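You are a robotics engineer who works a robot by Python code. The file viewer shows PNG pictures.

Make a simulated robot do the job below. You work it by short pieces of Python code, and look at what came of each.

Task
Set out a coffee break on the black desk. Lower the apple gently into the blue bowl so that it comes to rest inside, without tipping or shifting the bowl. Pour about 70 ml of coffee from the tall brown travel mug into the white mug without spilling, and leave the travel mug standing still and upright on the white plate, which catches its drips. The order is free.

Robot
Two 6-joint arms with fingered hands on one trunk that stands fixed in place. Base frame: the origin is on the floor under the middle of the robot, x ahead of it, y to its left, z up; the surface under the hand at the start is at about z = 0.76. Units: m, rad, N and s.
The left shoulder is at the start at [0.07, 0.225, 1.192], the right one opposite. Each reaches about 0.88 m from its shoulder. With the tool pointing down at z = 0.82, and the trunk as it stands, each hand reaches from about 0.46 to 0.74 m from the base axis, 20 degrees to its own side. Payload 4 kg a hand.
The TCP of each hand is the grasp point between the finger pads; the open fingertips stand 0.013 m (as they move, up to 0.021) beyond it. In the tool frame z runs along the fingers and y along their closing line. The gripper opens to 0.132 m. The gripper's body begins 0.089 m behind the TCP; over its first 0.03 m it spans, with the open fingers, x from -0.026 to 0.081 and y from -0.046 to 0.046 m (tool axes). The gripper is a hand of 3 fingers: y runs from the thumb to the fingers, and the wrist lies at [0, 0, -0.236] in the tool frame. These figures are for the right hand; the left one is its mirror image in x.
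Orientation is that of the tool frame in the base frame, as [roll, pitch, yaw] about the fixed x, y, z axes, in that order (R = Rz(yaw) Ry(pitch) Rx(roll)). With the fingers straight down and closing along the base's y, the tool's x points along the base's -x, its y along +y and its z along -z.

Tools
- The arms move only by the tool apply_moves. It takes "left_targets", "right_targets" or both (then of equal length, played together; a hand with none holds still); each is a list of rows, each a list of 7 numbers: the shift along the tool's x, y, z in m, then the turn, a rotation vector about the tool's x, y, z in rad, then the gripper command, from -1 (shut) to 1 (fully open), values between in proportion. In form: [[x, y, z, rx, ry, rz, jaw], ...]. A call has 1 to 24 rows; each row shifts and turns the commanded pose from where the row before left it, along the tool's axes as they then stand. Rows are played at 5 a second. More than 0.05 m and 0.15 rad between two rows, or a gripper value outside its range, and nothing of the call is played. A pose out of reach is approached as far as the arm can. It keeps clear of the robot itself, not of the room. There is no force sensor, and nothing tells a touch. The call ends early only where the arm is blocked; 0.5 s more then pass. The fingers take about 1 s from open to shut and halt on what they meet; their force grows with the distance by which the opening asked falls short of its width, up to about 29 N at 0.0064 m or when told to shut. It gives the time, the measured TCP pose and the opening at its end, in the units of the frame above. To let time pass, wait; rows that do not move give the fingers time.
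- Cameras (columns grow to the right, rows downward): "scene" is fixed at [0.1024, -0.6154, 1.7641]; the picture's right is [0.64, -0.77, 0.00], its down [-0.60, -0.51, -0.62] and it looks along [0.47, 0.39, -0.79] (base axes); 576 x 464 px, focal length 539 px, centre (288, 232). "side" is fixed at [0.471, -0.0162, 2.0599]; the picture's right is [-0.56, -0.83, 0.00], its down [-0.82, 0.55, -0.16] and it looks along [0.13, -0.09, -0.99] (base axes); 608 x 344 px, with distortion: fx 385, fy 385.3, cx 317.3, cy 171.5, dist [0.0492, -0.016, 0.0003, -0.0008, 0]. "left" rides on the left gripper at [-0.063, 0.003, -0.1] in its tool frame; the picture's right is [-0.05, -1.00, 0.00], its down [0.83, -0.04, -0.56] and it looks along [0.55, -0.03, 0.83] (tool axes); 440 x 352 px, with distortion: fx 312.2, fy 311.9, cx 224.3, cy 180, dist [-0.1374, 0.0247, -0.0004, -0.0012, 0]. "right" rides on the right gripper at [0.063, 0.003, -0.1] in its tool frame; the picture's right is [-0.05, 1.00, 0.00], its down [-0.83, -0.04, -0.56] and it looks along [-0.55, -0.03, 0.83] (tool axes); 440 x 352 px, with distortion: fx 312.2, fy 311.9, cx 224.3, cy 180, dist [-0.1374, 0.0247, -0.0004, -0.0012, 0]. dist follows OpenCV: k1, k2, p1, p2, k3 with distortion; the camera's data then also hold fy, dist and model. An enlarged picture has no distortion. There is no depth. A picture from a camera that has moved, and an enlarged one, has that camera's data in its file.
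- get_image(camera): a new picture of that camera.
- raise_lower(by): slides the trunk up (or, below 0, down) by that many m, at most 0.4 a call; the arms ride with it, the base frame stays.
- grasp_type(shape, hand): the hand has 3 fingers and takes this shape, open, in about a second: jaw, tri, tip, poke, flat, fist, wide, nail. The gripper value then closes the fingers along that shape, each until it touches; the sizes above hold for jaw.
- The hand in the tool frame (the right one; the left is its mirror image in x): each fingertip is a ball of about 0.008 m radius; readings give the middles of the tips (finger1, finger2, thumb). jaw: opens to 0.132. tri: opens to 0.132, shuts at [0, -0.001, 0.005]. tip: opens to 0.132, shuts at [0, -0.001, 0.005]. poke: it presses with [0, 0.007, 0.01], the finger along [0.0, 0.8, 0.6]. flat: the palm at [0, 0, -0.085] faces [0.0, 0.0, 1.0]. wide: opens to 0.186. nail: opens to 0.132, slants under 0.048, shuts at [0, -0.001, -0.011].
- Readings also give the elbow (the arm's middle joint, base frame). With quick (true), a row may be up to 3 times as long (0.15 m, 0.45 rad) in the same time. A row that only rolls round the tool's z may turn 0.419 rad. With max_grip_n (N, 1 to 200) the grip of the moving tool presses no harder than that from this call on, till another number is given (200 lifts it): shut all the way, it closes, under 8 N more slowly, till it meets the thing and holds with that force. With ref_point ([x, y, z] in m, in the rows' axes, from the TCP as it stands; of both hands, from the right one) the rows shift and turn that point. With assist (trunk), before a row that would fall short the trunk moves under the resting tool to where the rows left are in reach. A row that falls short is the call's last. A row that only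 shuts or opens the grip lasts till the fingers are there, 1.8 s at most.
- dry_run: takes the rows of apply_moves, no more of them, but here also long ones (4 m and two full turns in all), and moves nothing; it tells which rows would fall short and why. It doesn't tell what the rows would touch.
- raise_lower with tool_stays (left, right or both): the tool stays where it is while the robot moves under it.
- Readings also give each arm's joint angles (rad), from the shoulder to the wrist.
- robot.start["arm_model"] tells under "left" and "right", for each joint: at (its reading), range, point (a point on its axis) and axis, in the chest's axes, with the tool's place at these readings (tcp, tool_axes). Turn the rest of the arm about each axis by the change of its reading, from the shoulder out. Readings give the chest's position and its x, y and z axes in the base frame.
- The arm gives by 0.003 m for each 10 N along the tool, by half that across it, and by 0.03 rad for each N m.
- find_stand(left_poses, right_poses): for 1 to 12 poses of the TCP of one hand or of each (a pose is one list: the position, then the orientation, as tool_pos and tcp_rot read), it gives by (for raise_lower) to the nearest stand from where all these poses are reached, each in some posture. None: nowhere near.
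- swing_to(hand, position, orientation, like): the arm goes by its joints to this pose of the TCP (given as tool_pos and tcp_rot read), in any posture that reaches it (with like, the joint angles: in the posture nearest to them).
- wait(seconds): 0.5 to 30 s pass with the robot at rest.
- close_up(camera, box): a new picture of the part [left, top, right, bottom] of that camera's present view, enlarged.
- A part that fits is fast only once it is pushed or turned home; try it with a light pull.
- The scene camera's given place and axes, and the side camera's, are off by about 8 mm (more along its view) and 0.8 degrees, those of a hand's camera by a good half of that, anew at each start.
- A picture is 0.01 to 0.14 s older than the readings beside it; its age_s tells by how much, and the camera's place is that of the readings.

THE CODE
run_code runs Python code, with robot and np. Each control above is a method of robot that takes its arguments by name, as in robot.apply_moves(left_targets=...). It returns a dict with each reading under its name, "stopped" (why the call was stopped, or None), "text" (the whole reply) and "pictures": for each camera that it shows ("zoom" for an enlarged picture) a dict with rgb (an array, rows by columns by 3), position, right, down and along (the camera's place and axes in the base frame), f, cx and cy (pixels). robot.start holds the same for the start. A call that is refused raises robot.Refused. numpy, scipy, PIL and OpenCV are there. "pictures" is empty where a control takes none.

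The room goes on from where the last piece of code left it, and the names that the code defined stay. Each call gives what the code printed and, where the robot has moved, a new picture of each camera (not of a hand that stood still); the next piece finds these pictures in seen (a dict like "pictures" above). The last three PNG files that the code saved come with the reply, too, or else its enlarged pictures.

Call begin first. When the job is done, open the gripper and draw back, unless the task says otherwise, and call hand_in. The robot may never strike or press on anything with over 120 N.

Request:
begin()

```text
The code runs in /workdir/runs/start0.
clock: 0.0
left_tool_pos: [0.6128, 0.1268, 1.126]
left_tcp_rot: [3.139, 0.0, -3.135]
left_finger_gap: 0.132
left_shape: jaw
left_fingertips: [[-0.0122, 0.0749, 0.0054], [0.0117, 0.074, 0.0051], [0.0, -0.0753, 0.0036]]
left_joint angles: [2.534, -0.218, 0.0, 1.239, 0.183, -1.271, 1.651]
left_elbow: [0.2756, 0.1583, 1.4334]
right_tool_pos: [0.4812, -0.6796, 1.0855]
right_tcp_rot: [-3.139, 0.004, -3.127]
right_finger_gap: 0.1318
right_shape: jaw
right_fingertips: [[0.0117, 0.0745, 0.0049], [-0.0118, 0.0733, 0.0058], [0.0008, -0.0749, 0.0043]]
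right_joint angles: [2.552, 0.944, 0.0, 0.822, -0.73, -1.473, -2.173]
right_elbow: [0.2008, -0.4873, 1.333]
trunk travel left (down, up): [-0.725, 0.115]
chest position: [0.0227, -0.001, 1.1916]
chest axes: [[0.9998, 0.0001, -0.0191], [-0.0001, 1.0, 0.0], [0.0191, 0.0, 0.9998]]
at 0 s; pictures: scene, right, left, side
```

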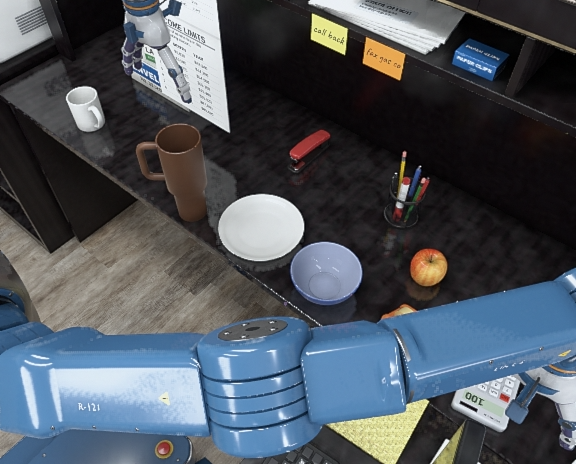

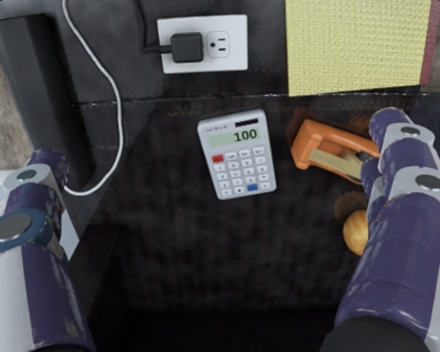

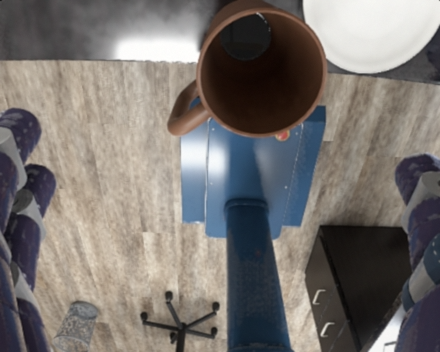

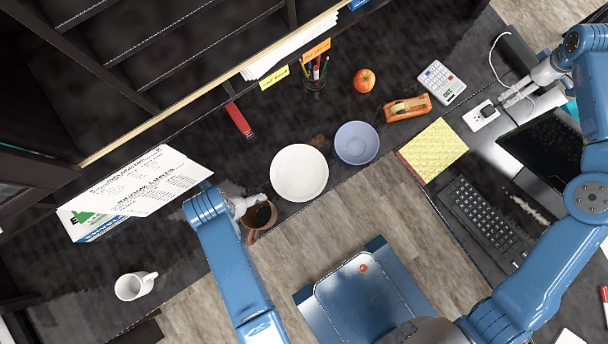

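```python
import json
from PIL import Image
for k,v in robot.start.items():
    if k not in ('pictures',): print(k, v if k!='text' else '')
for c,p in robot.start['pictures'].items():
    print(c, {k:(v if k!='rgb' else v.shape) for k,v in p.items()})
z=robot.close_up(camera='scene', box=[40,60,260,240])
print(z['text'], z['pictures'].keys())
z2=robot.close_up(camera='scene', box=[200,160,470,330])
z3=robot.close_up(camera='side', box=[90,140,340,320])
```

```text
stopped None
text 
clock 0.0
left_tool_pos [0.6128, 0.1268, 1.126]
left_tcp_rot [3.139, 0.0, -3.135]
left_finger_gap 0.132
left_shape jaw
left_fingertips [[-0.0122, 0.0749, 0.0054], [0.0117, 0.074, 0.0051], [0.0, -0.0753, 0.0036]]
left_joint angles [2.534, -0.218, 0.0, 1.239, 0.183, -1.271, 1.651]
left_elbow [0.2756, 0.1583, 1.4334]
right_tool_pos [0.4812, -0.6796, 1.0855]
right_tcp_rot [-3.139, 0.004, -3.127]
right_finger_gap 0.1318
right_shape jaw
right_fingertips [[0.0117, 0.0745, 0.0049], [-0.0118, 0.0733, 0.0058], [0.0008, -0.0749, 0.0043]]
right_joint angles [2.552, 0.944, 0.0, 0.822, -0.73, -1.473, -2.173]
right_elbow [0.2008, -0.4873, 1.333]
trunk travel left (down, up) [-0.725, 0.115]
chest position [0.0227, -0.001, 1.1916]
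chest axes [[0.9998, 0.0001, -0.0191], [-0.0001, 1.0, 0.0], [0.0191, 0.0, 0.9998]]
arm_model {'left': {'at': [2.53457, -0.21852, 0.0, 1.23883, 0.18291, -1.27043, 1.65195], 'range': [[-1.15192, 2.96706], [-0.40143, 2.56563], [0.0, 0.0], [0.03491, 2.51327], [-2.86234, 2.86234], [-2.00713, 2.00713], [-3.00197, 3.00197]], 'point': [[0.0472, 0.155, 0.0013], [0.0472, 0.225, 0.0013], [0.0996, 0.204, 0.08], [0.2468, 0.1551, 0.2467], [0.3518, 0.1417, 0.2488], [0.5597, 0.1265, 0.1927], [0.5618, 0.1266, 0.1378]], 'axis': [[0.0, -1.0, 0.0], [-0.8321, 0.0, 0.5546], [0.0, 0.0, 0.0], [0.1203, 0.9762, 0.1804], [-0.9631, 0.0707, 0.2597], [-0.0745, -0.9972, -0.0049], [-0.038, -0.002, 0.9993]], 'slides': [False, False, False, False, False, False, False], 'tcp': [0.5687, 0.127, -0.0434], 'tool_axes': [[-0.9993, -0.0064, -0.038], [-0.0065, 1.0, 0.0018], [0.038, 0.002, -0.9993]]}, 'right': {'at': [2.55132, 0.94492, 0.0, 0.82135, -0.72885, -1.47306, -2.17311], 'range': [[-1.15192, 2.96706], [-0.40143, 2.56563], [0.0, 0.0], [0.03491, 2.51327], [-2.86234, 2.86234], [-2.00713, 2.00713], [-3.00197, 3.00197]], 'point': [[0.0472, -0.155, 0.0013], [0.0472, -0.225, 0.0013], [0.0778, -0.3034, 0.049], [0.1745, -0.4864, 0.1441], [0.2488, -0.5603, 0.1599], [0.4283, -0.6794, 0.147], [0.4307, -0.6795, 0.092]], 'axis': [[0.0, -1.0, 0.0], [0.8413, 0.0, -0.5405], [0.0, 0.0, 0.0], [0.438, 0.5858, 0.6818], [0.8316, -0.5521, -0.06], [-0.5541, -0.8322, -0.023], [0.0442, -0.0018, -0.999]], 'slides': [False, False, False, False, False, False, False], 'tcp': [0.4387, -0.6799, -0.0892], 'tool_axes': [[-0.9989, -0.0146, -0.0442], [-0.0145, 0.9999, -0.0024], [0.0442, -0.0018, -0.999]]}}
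scene {'position': array([ 0.1024, -0.6154,  1.7641]), 'right': array([ 0.6419, -0.7668,  0.    ]), 'down': array([-0.6045, -0.5061, -0.6151]), 'along': array([ 0.4717,  0.3949, -0.7884]), 'f': 538.7, 'cx': 288.0, 'cy': 232.0, 'age_s': 0.076, 'rgb': (464, 576, 3)}
right {'position': array([ 0.4168, -0.6778,  1.1833]), 'right': array([ 0.0371,  0.9993, -0.002 ]), 'down': array([ 0.8275, -0.0296,  0.5607]), 'along': array([ 0.5603, -0.0225, -0.828 ]), 'f': 312.2, 'cx': 224.3, 'cy': 180.0, 'fy': 311.9, 'dist': array([-0.1374,  0.0247, -0.0004, -0.0012,  0.    ]), 'model': 'radial', 'age_s': 0.026, 'rgb': (352, 440, 3)}
left {'position': array([0.6757, 0.1313, 1.2283]), 'right': array([ 0.0605, -0.9982, -0.0041]), 'down': array([-0.8306, -0.0527,  0.5543]), 'along': array([-0.5536, -0.0301, -0.8322]), 'f': 312.2, 'cx': 224.3, 'cy': 180.0, 'fy': 311.9, 'dist': array([-0.1374,  0.0247, -0.0004, -0.0012,  0.    ]), 'model': 'radial', 'age_s': 0.045, 'rgb': (352, 440, 3)}
side {'position': array([ 0.471 , -0.0162,  2.0599]), 'right': array([-0.5605, -0.8282,  0.    ]), 'down': array([-0.8176,  0.5533, -0.1593]), 'along': array([ 0.132 , -0.0893, -0.9872]), 'f': 385.0, 'cx': 317.3, 'cy': 171.5, 'fy': 385.3, 'dist': array([ 0.0492, -0.016 ,  0.0003, -0.0008,  0.    ]), 'model': 'radial', 'age_s': 0.081, 'rgb': (344, 608, 3)}
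2.58 times; it has an f, cx and cy of its own dict_keys(['zoom'])
at 0 s; pictures: 002_zoom.png, 003_zoom.png, 004_zoom.png
```

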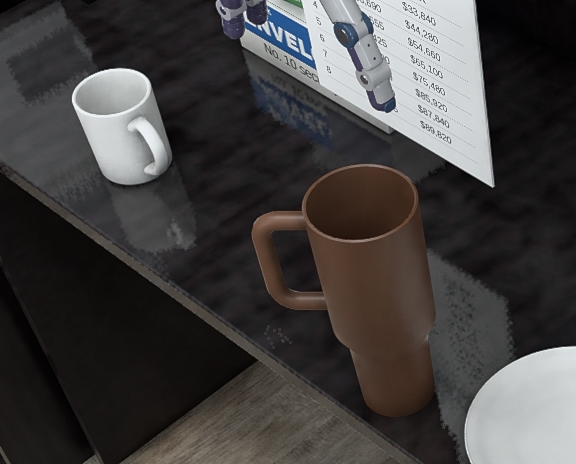

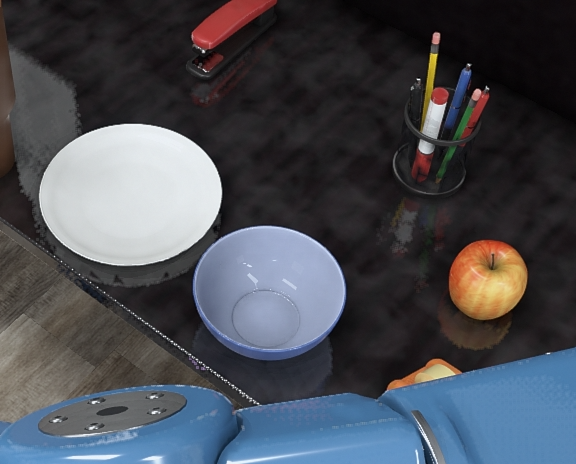

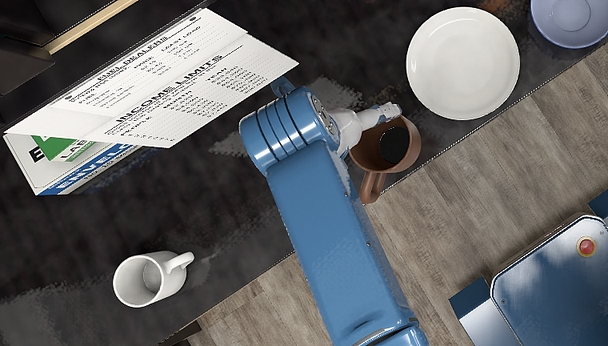

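```python
import cv2
from scipy.spatial.transform import Rotation as Rot
from scipy.optimize import least_squares
np.set_printoptions(precision=4, suppress=True, linewidth=160)
def Kof(p): return np.array([[p['f'],0,p['cx']],[0,p.get('fy',p['f']),p['cy']],[0,0,1.]])
def Rof(p): return np.array([p['right'],p['down'],p['along']])
def ray(p,uv):
    uv=np.array(uv,float).reshape(-1,1,2)
    d=p.get('dist',None)
    n=cv2.undistortPoints(uv,Kof(p),None if d is None else np.array(d)).reshape(-1,2)
    v=np.c_[n,np.ones(len(n))]@Rof(p)
    v/=np.linalg.norm(v,axis=1)[:,None]
    return v.squeeze()
def proj(p,X):
    X=np.array(X,float).reshape(-1,3)
    c=(X-p['position'])@Rof(p).T
    d=p.get('dist',None)
    uv,_=cv2.projectPoints(c,np.zeros(3),np.zeros(3),Kof(p),np.zeros(5) if d is None else np.array(d))
    return uv.reshape(-1,2).squeeze()
def onz(p,uv,z):
    v=np.atleast_2d(ray(p,uv)); t=(z-p['position'][2])/v[:,2]
    return (p['position']+v*t[:,None]).squeeze()
def tri(*obs):
    A=np.zeros((3,3));b=np.zeros(3);Ms=[]
    for p,uv in obs:
        v=ray(p,uv);M=np.eye(3)-np.outer(v,v);A+=M;b+=M@p['position'];Ms.append((M,p['position']))
    X=np.linalg.solve(A,b)
    return X,[round(float(np.linalg.norm(M@(X-o))),4) for M,o in Ms]
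P0=robot.start['pictures']
ZS1=z['pictures']['zoom'];ZS2=z2['pictures']['zoom'];ZD1=z3['pictures']['zoom']
print('tm top',tri((ZS1,(361,203)),(ZD1,(385,143)),(P0['left'],(262,72))))
print('white top',tri((ZS1,(112,93)),(ZD1,(137,281))))
print('plate',tri((ZS2,(131,194)),(ZD1,(463,63))))
print('bowl',tri((ZS2,(269,288)),(P0['side'],(357,142))))
print('apple',tri((ZS2,(488,279)),(P0['side'],(364,80))))
print('tm base',onz(ZS1,(398,391),0.76))
print('wm base',onz(ZS1,(135,162),0.76))
z4=robot.close_up(camera='side', box=[260,40,460,210])
z5=robot.close_up(camera='left', box=[150,0,350,160])
z6=robot.close_up(camera='side', box=[0,0,330,344])
```

```text
tm top (array([0.6092, 0.0974, 0.9919]), [0.009, 0.0102, 0.0085])
white top (array([0.6495, 0.5402, 0.863 ]), [0.0102, 0.0102])
plate (array([ 0.6649, -0.0741,  0.7883]), [0.0081, 0.0081])
bowl (array([ 0.6352, -0.2825,  0.8396]), [0.0086, 0.0086])
apple (array([ 0.8043, -0.433 ,  0.8068]), [0.0085, 0.0085])
tm base [0.6023 0.1059 0.76  ]
wm base [0.6456 0.562  0.76  ]
at 0 s; pictures: 005_zoom.png, 006_zoom.png, 007_zoom.png
```

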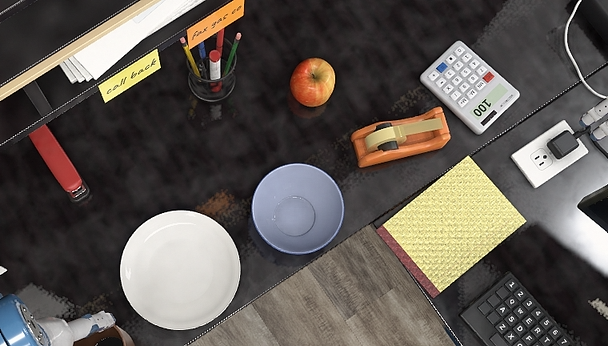

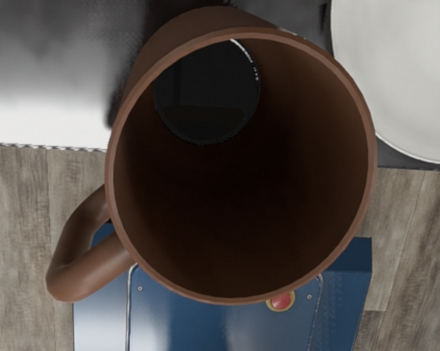

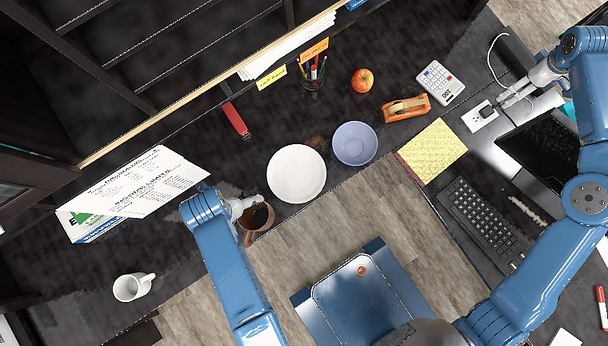

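```python
def save(img,name,s=1):
    im=Image.fromarray(img)
    if s!=1: im=im.resize((int(im.width*s),int(im.height*s)),Image.LANCZOS)
    im.save(name)
print('callback',tri((P0['scene'],(329,33)),(P0['side'],(274,77))))
print('fax',tri((P0['scene'],(384,58)),(P0['side'],(316,50))))
print('paper corner',tri((P0['scene'],(230,132)),(P0['side'],(214,173))))
print('stapler',tri((P0['scene'],(296,153)),(P0['side'],(248,131))))
print('pencil',tri((P0['scene'],(404,153)),(P0['side'],(300,59))))
print('calc',tri((P0['scene'],(478,402)),(P0['side'],(448,92)),(P0['right'],(244,135))))
save(P0['scene']['rgb'],'a.png',2);save(P0['side']['rgb'],'b.png',2)
```

```text
callback (array([ 0.8075, -0.1262,  1.238 ]), [0.0064, 0.0064])
fax (array([ 0.8086, -0.2402,  1.2369]), [0.0062, 0.0062])
paper corner (array([0.804 , 0.1517, 0.8551]), [0.008, 0.008])
stapler (array([ 0.8662, -0.0104,  0.8368]), [0.0071, 0.0071])
pencil (array([ 0.9311, -0.2626,  0.9455]), [0.0088, 0.0088])
calc (array([ 0.6141, -0.6564,  0.7817]), [0.0068, 0.0068, 0.0021])
at 0 s; pictures: a.png, b.png
```

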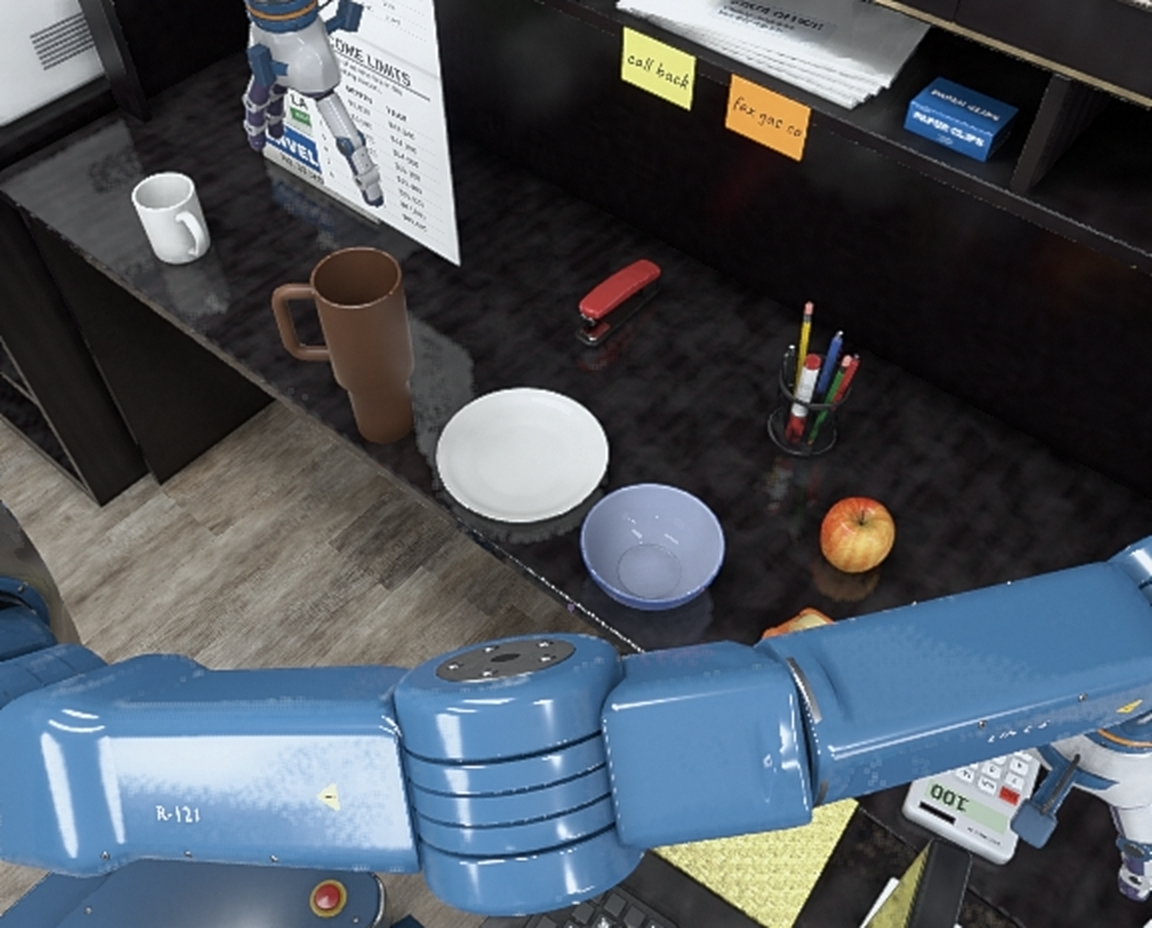

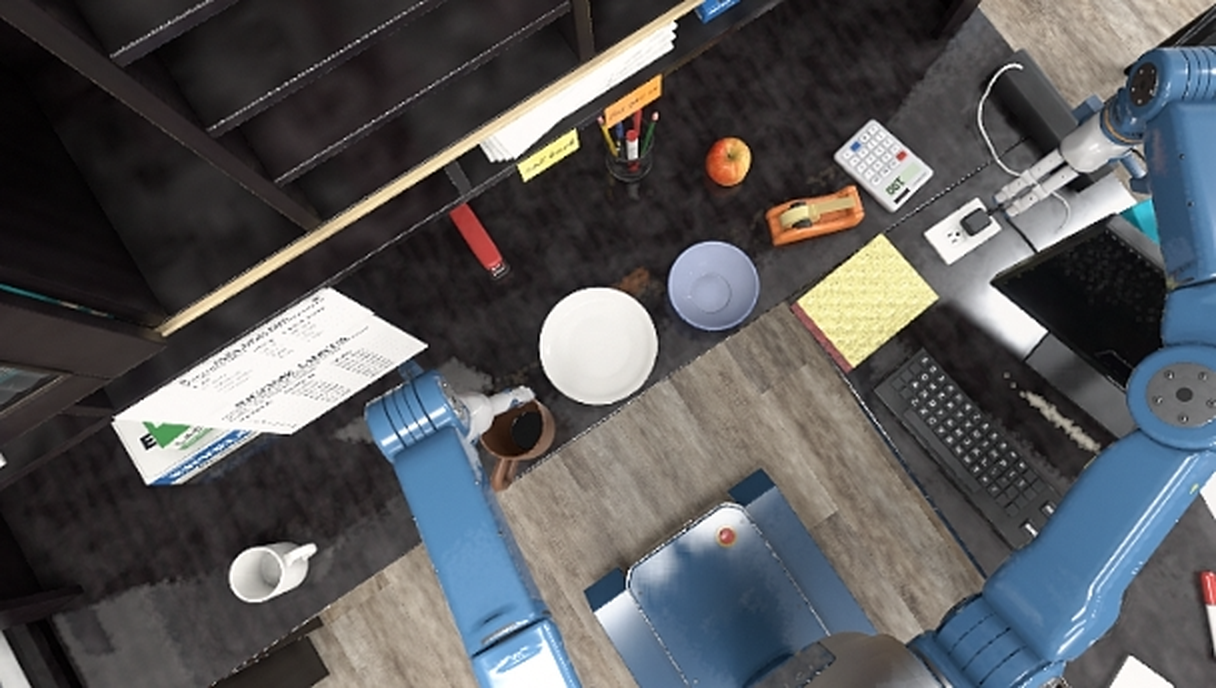

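```python
from scipy.spatial.transform import Slerp
AM=robot.start['arm_model']
S=dict(robot.start)
def upd(r):
    for k,v in r.items():
        if k not in('pictures','text'): S[k]=v
    return r
def Rrpy(rpy): return Rot.from_euler('xyz',rpy).as_matrix()
def rpy(R): return Rot.from_matrix(R).as_euler('xyz')
def pose(h): return np.array(S[h+'_tool_pos']),Rrpy(S[h+'_tcp_rot'])
def fk(h,q,chest=None,full=False):
    m=AM[h];R=np.eye(3);t=np.zeros(3);pts=[]
    for i in range(7):
        a=np.array(m['axis'][i]);p=np.array(m['point'][i])
        pts.append(R@p+t)
        if np.linalg.norm(a)<0.5: continue
        Ri=Rot.from_rotvec(a/np.linalg.norm(a)*(q[i]-m['at'][i])).as_matrix()
        t=t+R@(p-Ri@p);R=R@Ri
    C=np.array(S['chest axes']).T;c=np.array(S['chest position']) if chest is None else np.array(chest)
    P=c+C@(R@np.array(m['tcp'])+t);RR=C@R@np.array(m['tool_axes']).T
    if full: return P,RR,np.array([c+C@p for p in pts])
    return P,RR
def ik(h,P,R,q0=None,chest=None):
    m=AM[h];idx=[0,1,3,4,5,6];rg=np.array(m['range'])[idx]
    q0=np.array(S[h+'_joint angles'] if q0 is None else q0,float)
    def f(x):
        q=np.zeros(7);q[idx]=x;p,r=fk(h,q,chest)
        return np.r_[p-P,0.3*Rot.from_matrix(r@R.T).as_rotvec()]
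    s=least_squares(f,np.clip(q0[idx],rg[:,0]+1e-3,rg[:,1]-1e-3),bounds=(rg[:,0],rg[:,1]))
    q=np.zeros(7);q[idx]=s.x
    return q,np.linalg.norm(s.fun)
def ikall(h,P,R,chest=None,n=30):
    rg=np.array(AM[h]['range']);rs=np.random.RandomState(0);out=[]
    for i in range(n):
        q,e=ik(h,P,R,rs.uniform(rg[:,0],rg[:,1]),chest)
        if e<1e-3 and not any(np.abs(q-o).max()<0.05 for o in out): out.append(q)
    return out
def Rz(a): return Rot.from_euler('z',a,degrees=True).as_matrix()
def Ry(a): return Rot.from_euler('y',a,degrees=True).as_matrix()
def Rx(a): return Rot.from_euler('x',a,degrees=True).as_matrix()
RD=np.diag([-1.,1,-1])
# yaw; tilt = fingers lean forward from straight down; roll about tool z
def ori(yaw,tilt,roll=0): return Rz(yaw)@Ry(-tilt)@RD@Rz(roll)
print(ori(0,90))
for h in('left','right'): print(fk(h,S[h+'_joint angles'])[0],pose(h)[0])
print('desk corner',onz(P0['scene'],(0,96),0.76),'hutch side foot',onz(P0['scene'],(72,60),0.76),'edge',onz(P0['scene'],(240,271),0.76),onz(P0['side'],(395,152),0.76),onz(P0['side'],(165,306),0.76))
for name,P,R in [('grasp',[0.605,0.10,0.83],ori(0,90)),('plate',[0.665,-0.07,0.84],ori(-15,90)),('prepour',[0.6,0.66,0.85],ori(25,90)),('pour',[0.57,0.70,0.93],ori(25,90,85))]:
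    for dz in (0,-0.1):
        ch=np.array(S['chest position'])+[0,0,dz]
        print(name,dz)
        for q in ikall('left',np.array(P),R,ch,15): print('   ',q,fk('left',q,ch,True)[2][3])
```

```text
[[-0.  0.  1.]
 [ 0.  1.  0.]
 [-1.  0. -0.]]
[0.5903 0.1262 1.137 ] [0.6128 0.1268 1.126 ]
[ 0.4598 -0.6808  1.0945] [ 0.4812 -0.6796  1.0855]
desk corner [0.5483 0.8637 0.76  ] hutch side foot [0.7933 0.8499 0.76  ] edge [ 0.5493 -0.1012  0.76  ] [ 0.5512 -0.3934  0.76  ] [0.5572 0.5134 0.76  ]
grasp 0
    [ 1.5264 -0.3756  0.      1.6158  0.3767  1.6571  1.5874] [0.3684 0.1057 1.1487]
    [ 1.5265 -0.3754  0.      1.6163 -2.7652 -1.6576 -1.5541] [0.3684 0.1058 1.1488]
grasp -0.1
plate 0
plate -0.1
prepour 0
    [ 1.4526  0.7592  0.      1.1185 -0.3361  1.2489  1.7664] [0.2987 0.4461 1.1346]
    [ 1.4527  0.7595  0.      1.1187  2.805  -1.2493 -1.3752] [0.2986 0.4462 1.1347]
prepour -0.1
    [ 1.9443  1.0211  0.      1.4385 -0.5864  1.1224  1.484 ] [0.2377 0.4991 1.1256]
    [ 1.9445  1.0215  0.      1.4386  2.5547 -1.1225 -1.6576] [0.2376 0.4992 1.1255]
pour 0
    [ 1.8526  1.0783  0.      1.3317 -0.6795  1.1256  0.1198] [0.2247 0.5083 1.2056]
    [ 2.9471  2.0635  0.      1.3316  1.7676 -0.3695  2.6269] [0.0698 0.5082 1.0365]
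    [ 2.9471  2.0633  0.      1.3319 -1.3728  0.3694 -0.5157] [0.0698 0.5082 1.0365]
pour -0.1
at 0 s; pictures: none, as the robot has not moved
```

```python
def mark(p,X,col=(255,0,0),img=None,r=2):
    img=p['rgb'].copy() if img is None else img
    for uv in np.atleast_2d(proj(p,X)):
        if np.all(np.abs(uv)<5000): cv2.circle(img,(int(round(uv[0])),int(round(uv[1]))),r,col,-1)
    return img
def tips(h,PR=None):
    P,R=pose(h) if PR is None else PR
    return P+np.array(S[h+'_fingertips'])@R.T
outs=[]
for cam,box,h in [('scene',[100,0,240,120],'left'),('side',[180,160,300,250],'left'),('side',[480,20,608,120],'right')]:
    p=robot.close_up(camera=cam,box=box)['pictures']['zoom']
    im=mark(p,tips(h),(255,0,0));im=mark(p,tips(h,fk(h,S[h+'_joint angles'])),(0,255,0),im)
    save(im,f'c{len(outs)}.png',1.3);outs.append(p)
```

```text
at 0 s; pictures: c0.png, c1.png, c2.png
```

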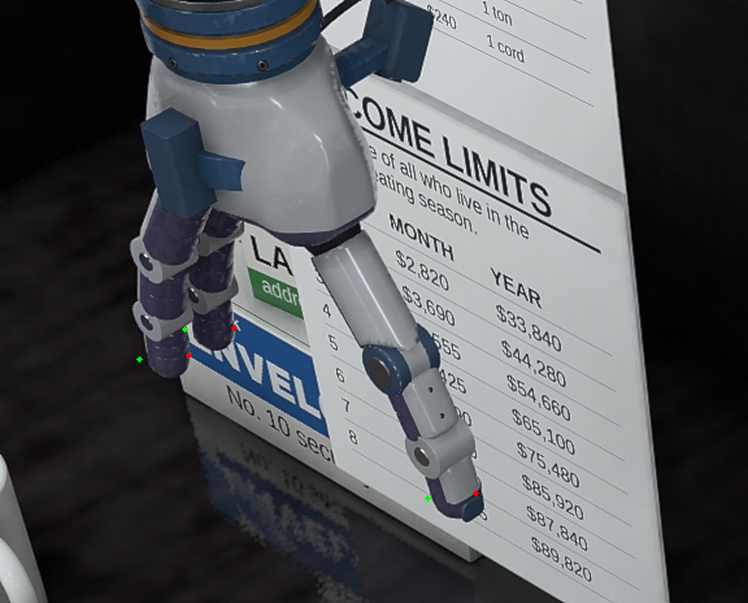

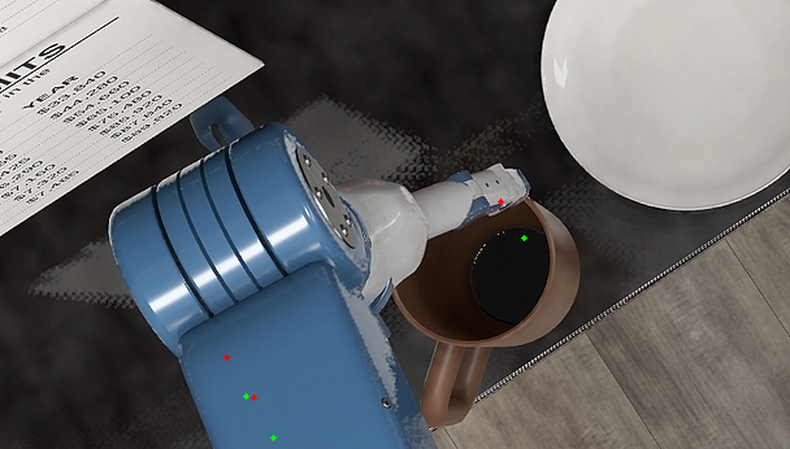

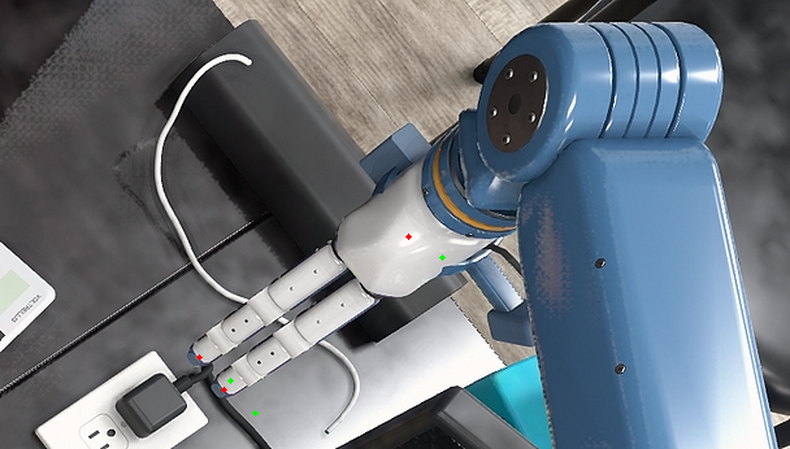

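```python
C0=np.array(robot.start['chest axes']).T;c0=np.array(robot.start['chest position'])
def fk(h,q,dz=0,full=False):
    m=AM[h];R=np.eye(3);t=np.zeros(3);pts=[]
    for i in range(7):
        a=np.array(m['axis'][i]);p=np.array(m['point'][i])
        pts.append(R@p+t)
        if np.linalg.norm(a)<0.5: continue
        Ri=Rot.from_rotvec(a/np.linalg.norm(a)*(q[i]-m['at'][i])).as_matrix()
        t=t+R@(p-Ri@p);R=R@Ri
    C=np.array(S['chest axes']).T;c=np.array(S['chest position'])+C[:,2]*(dz or 0)
    T=lambda p: c+C@(c0+C0@p-np.array([0,0,1.1918]))
    P=T(R@np.array(m['tcp'])+t);RR=C@C0@R@np.array(m['tool_axes']).T
    if full: return P,RR,np.array([T(p) for p in pts])
    return P,RR
for h in('left','right'): print(fk(h,S[h+'_joint angles'])[0],pose(h)[0],rpy(fk(h,S[h+'_joint angles'])[1]))
JAW={'left':1.0,'right':1.0}
def interp(P0_,R0,P1,R1,dp=0.03,dr=0.1,ease=True,nmin=1):
    ang=Rot.from_matrix(R0.T@R1).as_rotvec()
    k=1.5 if ease else 1
    n=max(nmin,int(np.ceil(k*max(np.linalg.norm(P1-P0_)/dp,np.linalg.norm(ang)/dr))))
    out=[]
    for i in range(1,n+1):
        s=i/n
        if ease: s=s*s*(3-2*s)
        out.append((P0_+(P1-P0_)*s,R0@Rot.from_rotvec(ang*s).as_matrix()))
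    return out
def rows_of(P,R,path,jaw):
    rows=[]
    for P1,R1 in path:
        rows.append([float(x) for x in np.r_[R.T@(P1-P),Rot.from_matrix(R.T@R1).as_rotvec(),jaw]]);P,R=P1,R1
    return rows
def show(h):
    P,R=pose(h);print(h,'t',S['clock'],'P',P,'rpy',np.array(S[h+'_tcp_rot']),'gap',S[h+'_finger_gap'],'q',S[h+'_joint angles'],'chest',S['chest position'])
def play(h,rows,**kw):
    for i in range(0,len(rows),24):
        r=upd(robot.apply_moves(**{h+'_targets':rows[i:i+24]},**kw))
        if r['stopped']:
            print('STOPPED',r['stopped'],r['text']);show(h);raise RuntimeError('stopped')
    return r
def check(h,path,dz=0,q0=None,verbose=False):
    q=np.array(S[h+'_joint angles'] if q0 is None else q0);worst=0;mj=0;rg=np.array(AM[h]['range']);marg=9
    for P,R in path:
        q1,e=ik(h,P,R,q,dz);worst=max(worst,e);mj=max(mj,np.abs(q1-q).max());q=q1
        marg=min(marg,np.minimum(q-rg[:,0],rg[:,1]-q)[[0,1,3,4,5,6]].min())
        if verbose: print(P,q,round(e,4),'elbow',fk(h,q,dz,True)[2][3])
    return round(worst,4),round(mj,3),round(marg,3),q
def go(h,P1=None,R1=None,dp=0.035,dr=0.12,jaw=None,force=False,nmin=1,quiet=False,**kw):
    P,R=pose(h);P1=P if P1 is None else np.array(P1,float);R1=R if R1 is None else R1
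    path=interp(P,R,P1,R1,dp,dr,nmin=nmin)
    c=check(h,path)
    if (c[0]>0.003 or c[1]>0.6) and not force: print('check',c);raise RuntimeError('unreachable')
    if jaw is not None: JAW[h]=jaw
    r=play(h,rows_of(P,R,path,JAW[h]),**kw)
    if not quiet:
        show(h);Pn,Rn=pose(h);print('   err',Pn-P1,np.degrees(Rot.from_matrix(Rn@R1.T).as_rotvec()))
    return r
V={}
def snap(name,cam,box=None):
    r=robot.get_image(camera=cam) if box is None else robot.close_up(camera=cam,box=box)
    p=r['pictures'][cam if box is None else 'zoom'];V[name]=p;return p
go('left',[0.61,0.115,1.10],ori(0,33.5))
snap('L1','left');snap('L1z','left',[120,90,330,270])
```

```text
[0.6118 0.1253 1.1256] [0.6128 0.1268 1.126 ] [ 3.14   -0.0015 -3.1356]
[ 0.4806 -0.6817  1.0855] [ 0.4812 -0.6796  1.0855] [-3.1383  0.0057 -3.1258]
check (np.float64(0.0108), np.float64(0.167), np.float64(0.0), array([ 2.8434, -0.4014,  0.    ,  1.9086,  0.755 , -0.3949,  1.1762]))
Traceback (most recent call last):
  File "code6", line 62, in <module>
    go('left',[0.61,0.115,1.10],ori(0,33.5))
    ~~^^^^^^^^^^^^^^^^^^^^^^^^^^^^^^^^^^^^^^
  File "code6", line 52, in go
    if (c[0]>0.003 or c[1]>0.6) and not force: print('check',c);raise RuntimeError('unreachable')
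                                                                ^^^^^^^^^^^^^^^^^^^^^^^^^^^^^^^^^
RuntimeError: unreachable
at 0 s; pictures: none, as the robot has not moved
```

```python
V={}
def snap(name,cam,box=None):
    r=robot.get_image(camera=cam) if box is None else robot.close_up(camera=cam,box=box)
    p=r['pictures'][cam if box is None else 'zoom'];V[name]=p;return p
go('left',[0.61,0.11,1.09],ori(-25,33.5))
snap('L1','left');snap('L1z','left',[120,90,330,270])
```

```text
left t 3.1 P [0.6082 0.1092 1.0898] rpy [-3.14   0.582  2.705] gap 0.132 q [2.8, -0.257, 0.0, 1.93, 1.03, -0.457, 0.435] chest [0.0222, -0.0012, 1.1916]
   err [-0.0018 -0.0008 -0.0002] [-0.004   0.1716 -0.0652]
at 3 s; pictures: scene, left, side, 013_zoom.png
```

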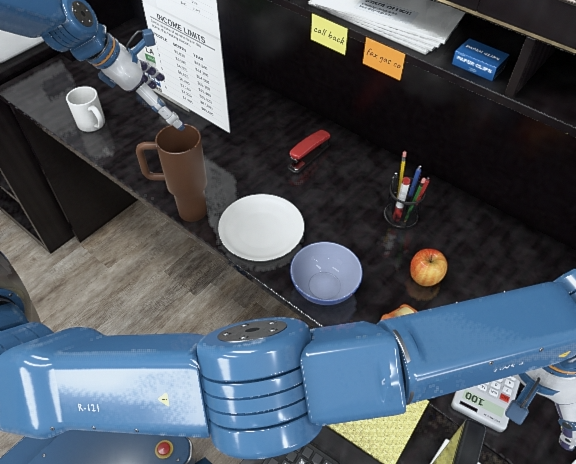

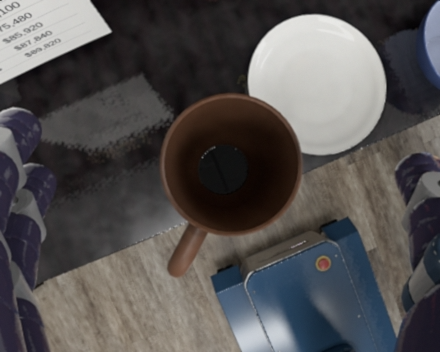

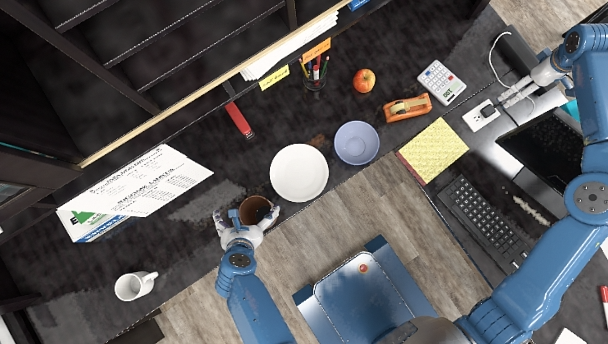

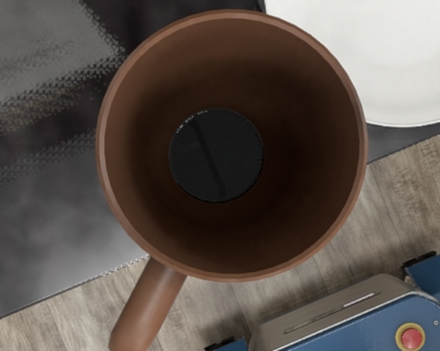

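```python
V['L0']=P0['left'];V['R0']=P0['right'];V['SC0']=P0['scene'];V['SD0']=P0['side'];V['L0z']=z5['pictures']['zoom']
go('left',[0.60,0.33,1.10],ori(0,45))
p=snap('L2','left');save(p['rgb'],'a.png',2)
go('left',[0.64,0.54,1.0],ori(25,33.5))
p=snap('L3','left');save(p['rgb'],'b.png',2)
p=snap('L3z','left',[130,100,320,260]);save(p['rgb'],'c.png',2)
```

```text
check (np.float64(0.0), np.float64(1.899), np.float64(0.023), array([ 2.9438,  0.6268,  0.    ,  2.119 ,  1.3626,  0.3284, -0.328 ]))
Traceback (most recent call last):
  File "code8", line 3, in <module>
    go('left',[0.60,0.33,1.10],ori(0,45))
    ~~^^^^^^^^^^^^^^^^^^^^^^^^^^^^^^^^^^^
  File "code6", line 52, in go
    if (c[0]>0.003 or c[1]>0.6) and not force: print('check',c);raise RuntimeError('unreachable')
                                                                ^^^^^^^^^^^^^^^^^^^^^^^^^^^^^^^^^
RuntimeError: unreachable
at 3 s; pictures: none, as the robot has not moved
```

```python
go('left',[0.62,0.33,1.10],ori(0,15))
p=snap('L2','left');save(p['rgb'],'a.png',2)
go('left',[0.64,0.54,1.0],ori(25,30))
p=snap('L3','left');save(p['rgb'],'b.png',2)
p=snap('L3z','left',[130,80,320,240]);save(p['rgb'],'c.png',2)
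```

```text
left t 6.0 P [0.6193 0.3291 1.0997] rpy [3.14  0.266 3.136] gap 0.132 q [2.676, 0.3, 0.0, 1.569, -0.297, -0.82, 1.564] chest [0.0226, -0.0011, 1.1915]
   err [-0.0007 -0.0009 -0.0003] [ 0.0874 -0.2409 -0.2966]
left t 8.6 P [0.6378 0.543  0.9999] rpy [-3.138  0.518 -2.7  ] gap 0.132 q [2.517, 0.775, 0.0, 1.466, -1.058, -0.538, 2.169] chest [0.0224, -0.001, 1.1916]
   err [-0.0022  0.003  -0.0001] [-0.298   0.2145  0.199 ]
at 9 s; pictures: scene, left, side, a.png, b.png, c.png
```

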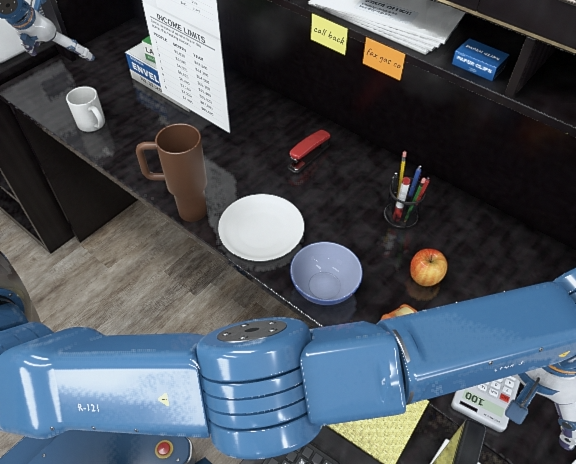

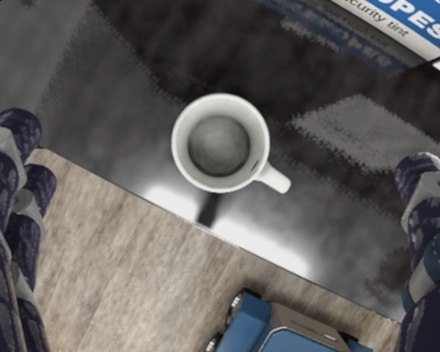

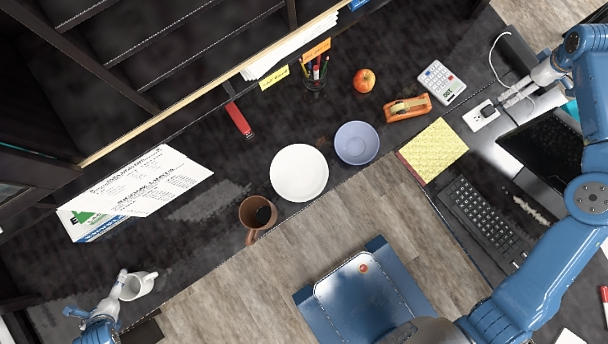

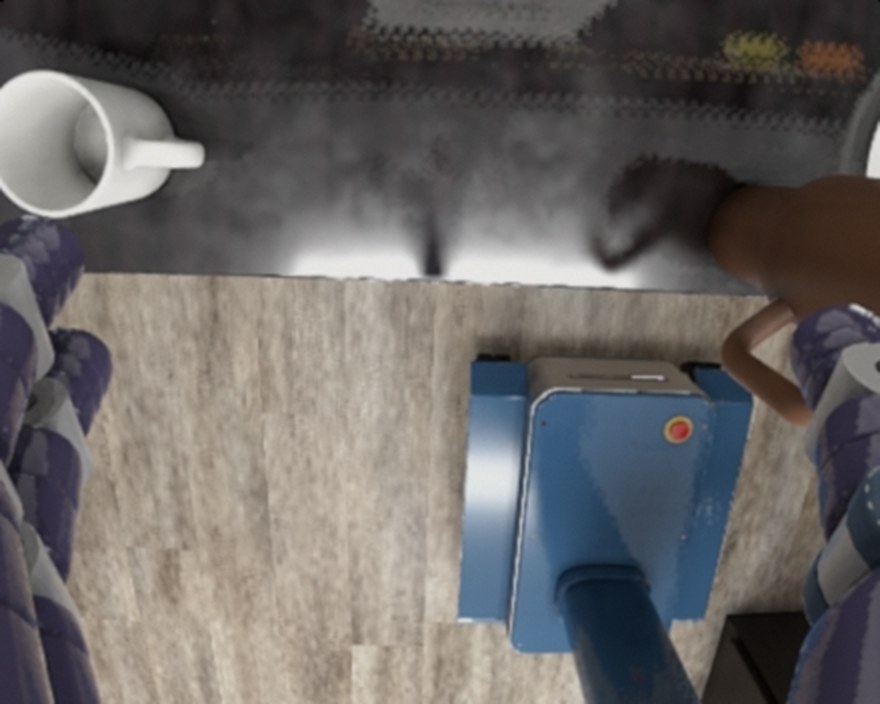

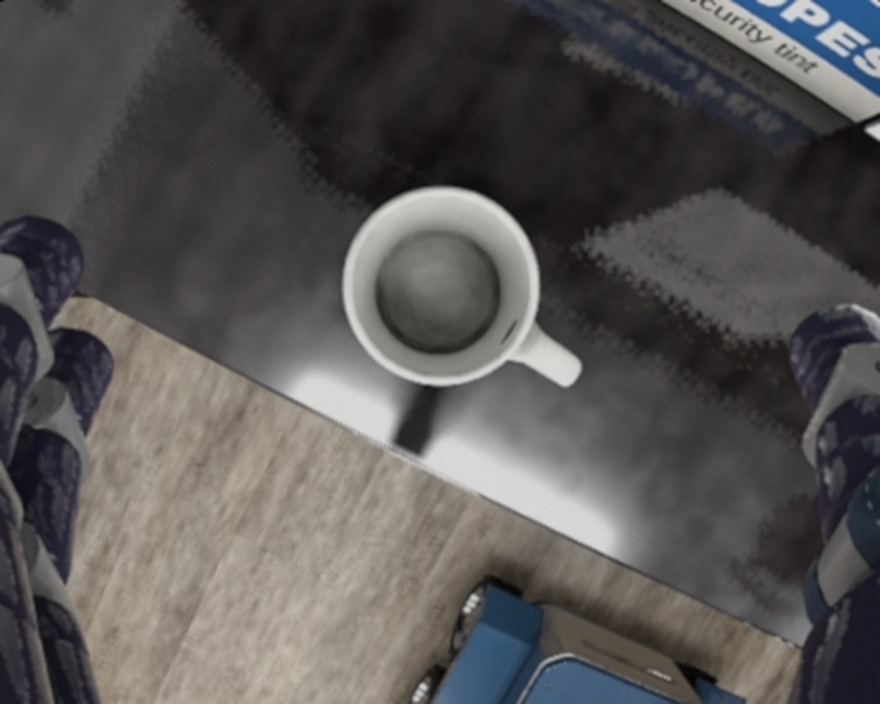

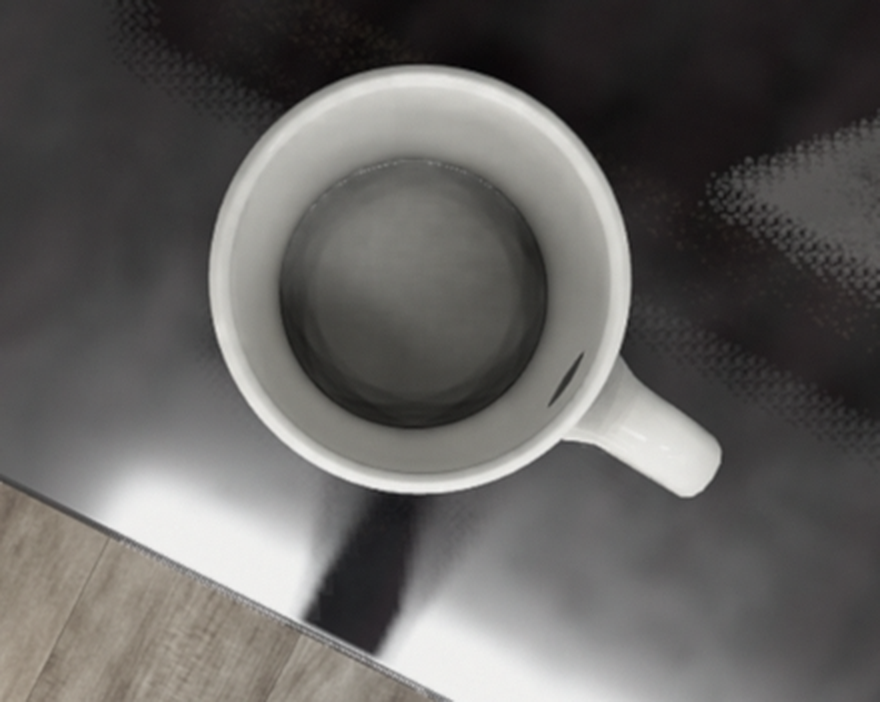

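```python
go('left',[0.60,0.52,0.90],ori(25,42))
p=snap('L4','left');p=snap('L4z','left',[100,0,350,200]);save(p['rgb'],'a.png',2)
P,R=pose('left')
path=interp(P,R,np.array([0.55,0.47,0.90]),ori(40,90))
print(check('left',path,verbose=True))
path=interp(P,R,np.array([0.55,0.52,0.90]),ori(0,90))
print(check('left',path,verbose=True))
```

```text
check (np.float64(0.0285), np.float64(0.457), np.float64(0.0), array([ 2.5476,  1.107 ,  0.    ,  1.7857, -2.2106, -0.47  ,  3.002 ]))
Traceback (most recent call last):
  File "code10", line 2, in <module>
    go('left',[0.60,0.52,0.90],ori(25,42))
    ~~^^^^^^^^^^^^^^^^^^^^^^^^^^^^^^^^^^^^
  File "code6", line 52, in go
    if (c[0]>0.003 or c[1]>0.6) and not force: print('check',c);raise RuntimeError('unreachable')
                                                                ^^^^^^^^^^^^^^^^^^^^^^^^^^^^^^^^^
RuntimeError: unreachable
at 9 s; pictures: none, as the robot has not moved
```

```python
def jpath(h,q1,n=8):
    q0=np.array(S[h+'_joint angles'])
    for s in np.linspace(0,1,n+1):
        P,R,pts=fk(h,q0+(q1-q0)*s,0,True);print(round(s,2),'tcp',P,'z',R[:,2],'wrist',pts[5],'elbow',pts[3])
Pt=np.array([0.58,0.52,0.93]);Rt=ori(20,65)
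for q in ikall('left',Pt,Rt): print(q)
q1,e=ik('left',Pt,Rt,[1.5,0.7,0,1.5,0,1.0,1.6]);print(q1,e);jpath('left',q1)
```

```text
[ 2.6495  1.5708  0.      1.9881 -0.0717  0.7397  0.2216] 0.003936357327501154
0.0 tcp [0.6374 0.5418 0.9998] z [ 0.448   0.2068 -0.8697] wrist [0.5315 0.4929 1.2053] elbow [0.2545 0.4487 1.3568]
0.12 tcp [0.6413 0.5151 0.9811] z [ 0.5565  0.0505 -0.8293] wrist [0.5098 0.5032 1.1771] elbow [0.2379 0.4705 1.3404]
0.25 tcp [0.6457 0.4947 0.9737] z [ 0.6657 -0.0559 -0.7441] wrist [0.4884 0.5079 1.1495] elbow [0.2207 0.4898 1.3218]
0.38 tcp [0.6486 0.4834 0.9732] z [ 0.7658 -0.1017 -0.635 ] wrist [0.4677 0.5074 1.1232] elbow [0.2032 0.5065 1.3012]
0.5 tcp [0.6481 0.4818 0.9747] z [ 0.8467 -0.0862 -0.525 ] wrist [0.448  0.5022 1.0987] elbow [0.1856 0.5204 1.2788]
0.62 tcp [0.6422 0.4884 0.9736] z [ 0.8999 -0.0181 -0.4357] wrist [0.4295 0.4926 1.0765] elbow [0.1681 0.5313 1.2548]
0.75 tcp [0.6296 0.4998 0.9664] z [ 0.9194  0.086  -0.3838] wrist [0.4124 0.4794 1.0571] elbow [0.1509 0.5392 1.2294]
0.88 tcp [0.6098 0.5115 0.9513] z [ 0.9026  0.2046 -0.3788] wrist [0.3965 0.4631 1.0408] elbow [0.1343 0.544  1.203 ]
1.0 tcp [0.5829 0.5189 0.9284] z [ 0.8503  0.3153 -0.4214] wrist [0.3821 0.4443 1.0279] elbow [0.1184 0.5456 1.1758]
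at 9 s; pictures: none, as the robot has not moved
```

```python
def pourpose(lip,yaw,th,L=0.18,r=0.048,pitch=90):
    R=ori(yaw,pitch,th)
    # mug axis (up) = -x tool ; lip side = -y tool (thumb side)
    return np.array(lip)-R@np.array([-L,-r,0.0]),R
lip=[0.645,0.555,0.88]
print(pourpose(lip,20,80))
for dz in (0,0.06,0.11):
    print('dz',dz)
    for name,(P,R) in [('pre',([0.50,0.12,0.83],ori(-10,90))),('grasp',([0.605,0.10,0.83],ori(-10,90))),('lift',([0.605,0.10,0.90],ori(-10,90))),('plate',([0.665,-0.07,0.84],ori(-45,90))),('plateup',([0.665,-0.07,0.90],ori(-45,90))),('mid',([0.5,0.55,0.90],ori(20,90))),
        ('p30',pourpose([0.645,0.555,1.0],20,30)),('p60',pourpose([0.645,0.555,0.92],20,60)),('p80',pourpose(lip,20,80)),('p90',pourpose(lip,20,90)),('p80y40',pourpose(lip,40,80)),('p80y0',pourpose(lip,0,80))]:
        q,e=ik('left',np.array(P),R,[1.5,0.5,0,1.3,0,1.2,1.0],dz);print('  ',name,np.array(P),q,round(e,4),fk('left',q,dz,True)[2][3])
```

```text
(array([0.5815, 0.7294, 0.896 ]), array([[-0.3368, -0.0594,  0.9397],
       [ 0.9254,  0.1632,  0.342 ],
       [-0.1736,  0.9848, -0.    ]]))
dz 0
   pre [0.5  0.12 0.83] [ 1.5029 -0.3096  0.      1.968   0.1599  2.0071  1.618 ] 0.0183 [0.3957 0.1248 1.1339]
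   grasp [0.605 0.1   0.83 ] [ 1.5477 -0.2712  0.      1.7163  0.0982  1.7571  1.5777] 0.0 [0.4015 0.1366 1.1474]
   lift [0.605 0.1   0.9  ] [ 1.7746 -0.354   0.      1.9379  0.1766  1.7504  1.6674] 0.0 [0.3952 0.1112 1.2166]
   plate [ 0.665 -0.07   0.84 ] [ 1.527  -0.287   0.      1.2706 -0.5121  1.3521  1.6718] 0.0 [0.3992 0.1317 1.1411]
   plateup [ 0.665 -0.07   0.9  ] [ 1.7261 -0.3346  0.      1.472  -0.4616  1.386   1.7115] 0.0 [0.3982 0.1171 1.2021]
   mid [0.5  0.55 0.9 ] [ 2.0065  1.3614  0.      1.8894 -0.9032  1.369   1.1513] 0.0 [0.1657 0.5385 1.1902]
   p30 [0.6    0.6786 0.8681] [ 1.5343  0.8905  0.      1.141  -0.5713  1.2564  1.2938] 0.0 [0.2931 0.4738 1.1493]
   p60 [0.5835 0.724  0.8716] [ 1.4487  0.933   0.      0.9851 -0.6187  1.2153  0.9015] 0.0 [0.2782 0.4822 1.1338]
   p80 [0.5815 0.7294 0.896 ] [ 1.5814  1.0059  0.      1.0601 -0.7209  1.1808  0.5059] 0.0 [0.2647 0.4955 1.159 ]
   p90 [0.5834 0.7241 0.928 ] [ 1.8014  1.1112  0.      1.1878 -0.8511  1.1041  0.2173] 0.0 [0.2384 0.5121 1.1912]
   p80y40 [0.5257 0.6972 0.896 ] [ 1.8275  1.0708  0.      1.5244 -0.3619  1.346   0.0368] 0.0 [0.2496 0.5061 1.1977]
   p80y0 [0.645  0.7406 0.896 ] [ 0.9946  0.8746  0.      0.1869 -0.7701  1.0916  1.1512] 0.0261 [0.2467 0.4705 1.0497]
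dz 0.06
   pre [0.5  0.12 0.83] [ 1.2935 -0.2121  0.      1.7325  0.0326  2.0071  1.5235] 0.0082 [0.3863 0.1551 1.1297]
   grasp [0.605 0.1   0.83 ] [ 1.3546 -0.2186  0.      1.4894  0.0387  1.7211  1.526 ] 0.0 [0.3927 0.1531 1.1479]
   lift [0.605 0.1   0.9  ] [ 1.5794 -0.2825  0.      1.7539  0.1101  1.7631  1.589 ] 0.0 [0.4029 0.1331 1.2172]
   plate [ 0.665 -0.07   0.84 ] [ 1.3077 -0.2455  0.      1.0037 -0.5734  1.2869  1.6703] 0.0 [0.3856 0.1447 1.1345]
   plateup [ 0.665 -0.07   0.9  ] [ 1.5284 -0.288   0.      1.2758 -0.5106  1.3555  1.67  ] 0.0 [0.4003 0.1314 1.2015]
   mid [0.5  0.55 0.9 ] [ 1.5795  0.9179  0.      1.7048 -0.5736  1.6933  1.5017] 0.0 [0.289  0.4793 1.2184]
   p30 [0.6    0.6786 0.8681] [ 1.2152  0.7469  0.      0.8632 -0.3688  1.2589  1.4331] 0.0 [0.3027 0.4422 1.1359]
   p60 [0.5835 0.724  0.8716] [ 1.0715  0.7849  0.      0.6431 -0.3698  1.1849  1.0492] 0.0 [0.2767 0.451  1.1114]
   p80 [0.5815 0.7294 0.896 ] [ 1.2151  0.8453  0.      0.7823 -0.4737  1.2126  0.6601] 0.0 [0.2816 0.4644 1.1442]
   p90 [0.5834 0.7241 0.928 ] [ 1.4293  0.9259  0.      0.9732 -0.6069  1.2203  0.3859] 0.0 [0.28   0.4808 1.1899]
   p80y40 [0.5257 0.6972 0.896 ] [ 1.5012  0.8524  0.      1.3276 -0.1543  1.3983  0.2687] 0.0 [0.3022 0.4659 1.2018]
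   p80y0 [0.645  0.7406 0.896 ] [ 0.901   0.825   0.      0.1869 -0.659   1.073   1.0762] 0.049 [0.2433 0.46   1.0882]
dz 0.11
   pre [0.5  0.12 0.83] [ 1.1317 -0.1691  0.      1.5205 -0.0244  1.9711  1.4867] 0.0 [0.3663 0.1688 1.1329]
   grasp [0.605 0.1   0.83 ] [ 1.1849 -0.184   0.      1.2592 -0.0051  1.6576  1.4982] 0.0 [0.374  0.1641 1.1479]
   lift [0.605 0.1   0.9  ] [ 1.4193 -0.2355  0.      1.5737  0.0585  1.7416  1.5411] 0.0 [0.3984 0.1478 1.2176]
   plate [ 0.665 -0.07   0.84 ] [ 1.0715 -0.2144  0.      0.6569 -0.6507  1.1805  1.7251] 0.0 [0.3533 0.1544 1.1182]
   plateup [ 0.665 -0.07   0.9  ] [ 1.3486 -0.2529  0.      1.0612 -0.5604  1.3046  1.6646] 0.0 [0.3905 0.1424 1.1967]
   mid [0.5  0.55 0.9 ] [ 1.3507  0.7332  0.      1.5226 -0.3711  1.7504  1.6719] 0.0 [0.3201 0.4389 1.2145]
   p30 [0.6    0.6786 0.8681] [ 0.854   0.6428  0.      0.4135 -0.1612  1.1098  1.5381] 0.0 [0.2656 0.4164 1.1049]
   p60 [0.5835 0.724  0.8716] [ 0.7029  0.697   0.      0.1868 -0.1399  0.9935  1.1227] 0.0122 [0.2274 0.4301 1.0898]
   p80 [0.5815 0.7294 0.896 ] [ 0.7236  0.7254  0.      0.1868 -0.1762  1.0012  0.8063] 0.0012 [0.2278 0.437  1.0971]
   p90 [0.5834 0.7241 0.928 ] [ 1.1195  0.8016  0.      0.6979 -0.4009  1.2015  0.5089] 0.0 [0.2807 0.4548 1.172 ]
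   p80y40 [0.5257 0.6972 0.896 ] [1.2612 0.7199 0.     1.1163 0.0054 1.3662 0.3879] 0.0 [0.3142 0.4357 1.1938]
   p80y0 [0.645  0.7406 0.896 ] [ 0.8365  0.7844  0.      0.1869 -0.5821  1.0526  1.0194] 0.0706 [0.2404 0.4509 1.1224]
at 9 s; pictures: none, as the robot has not moved
```

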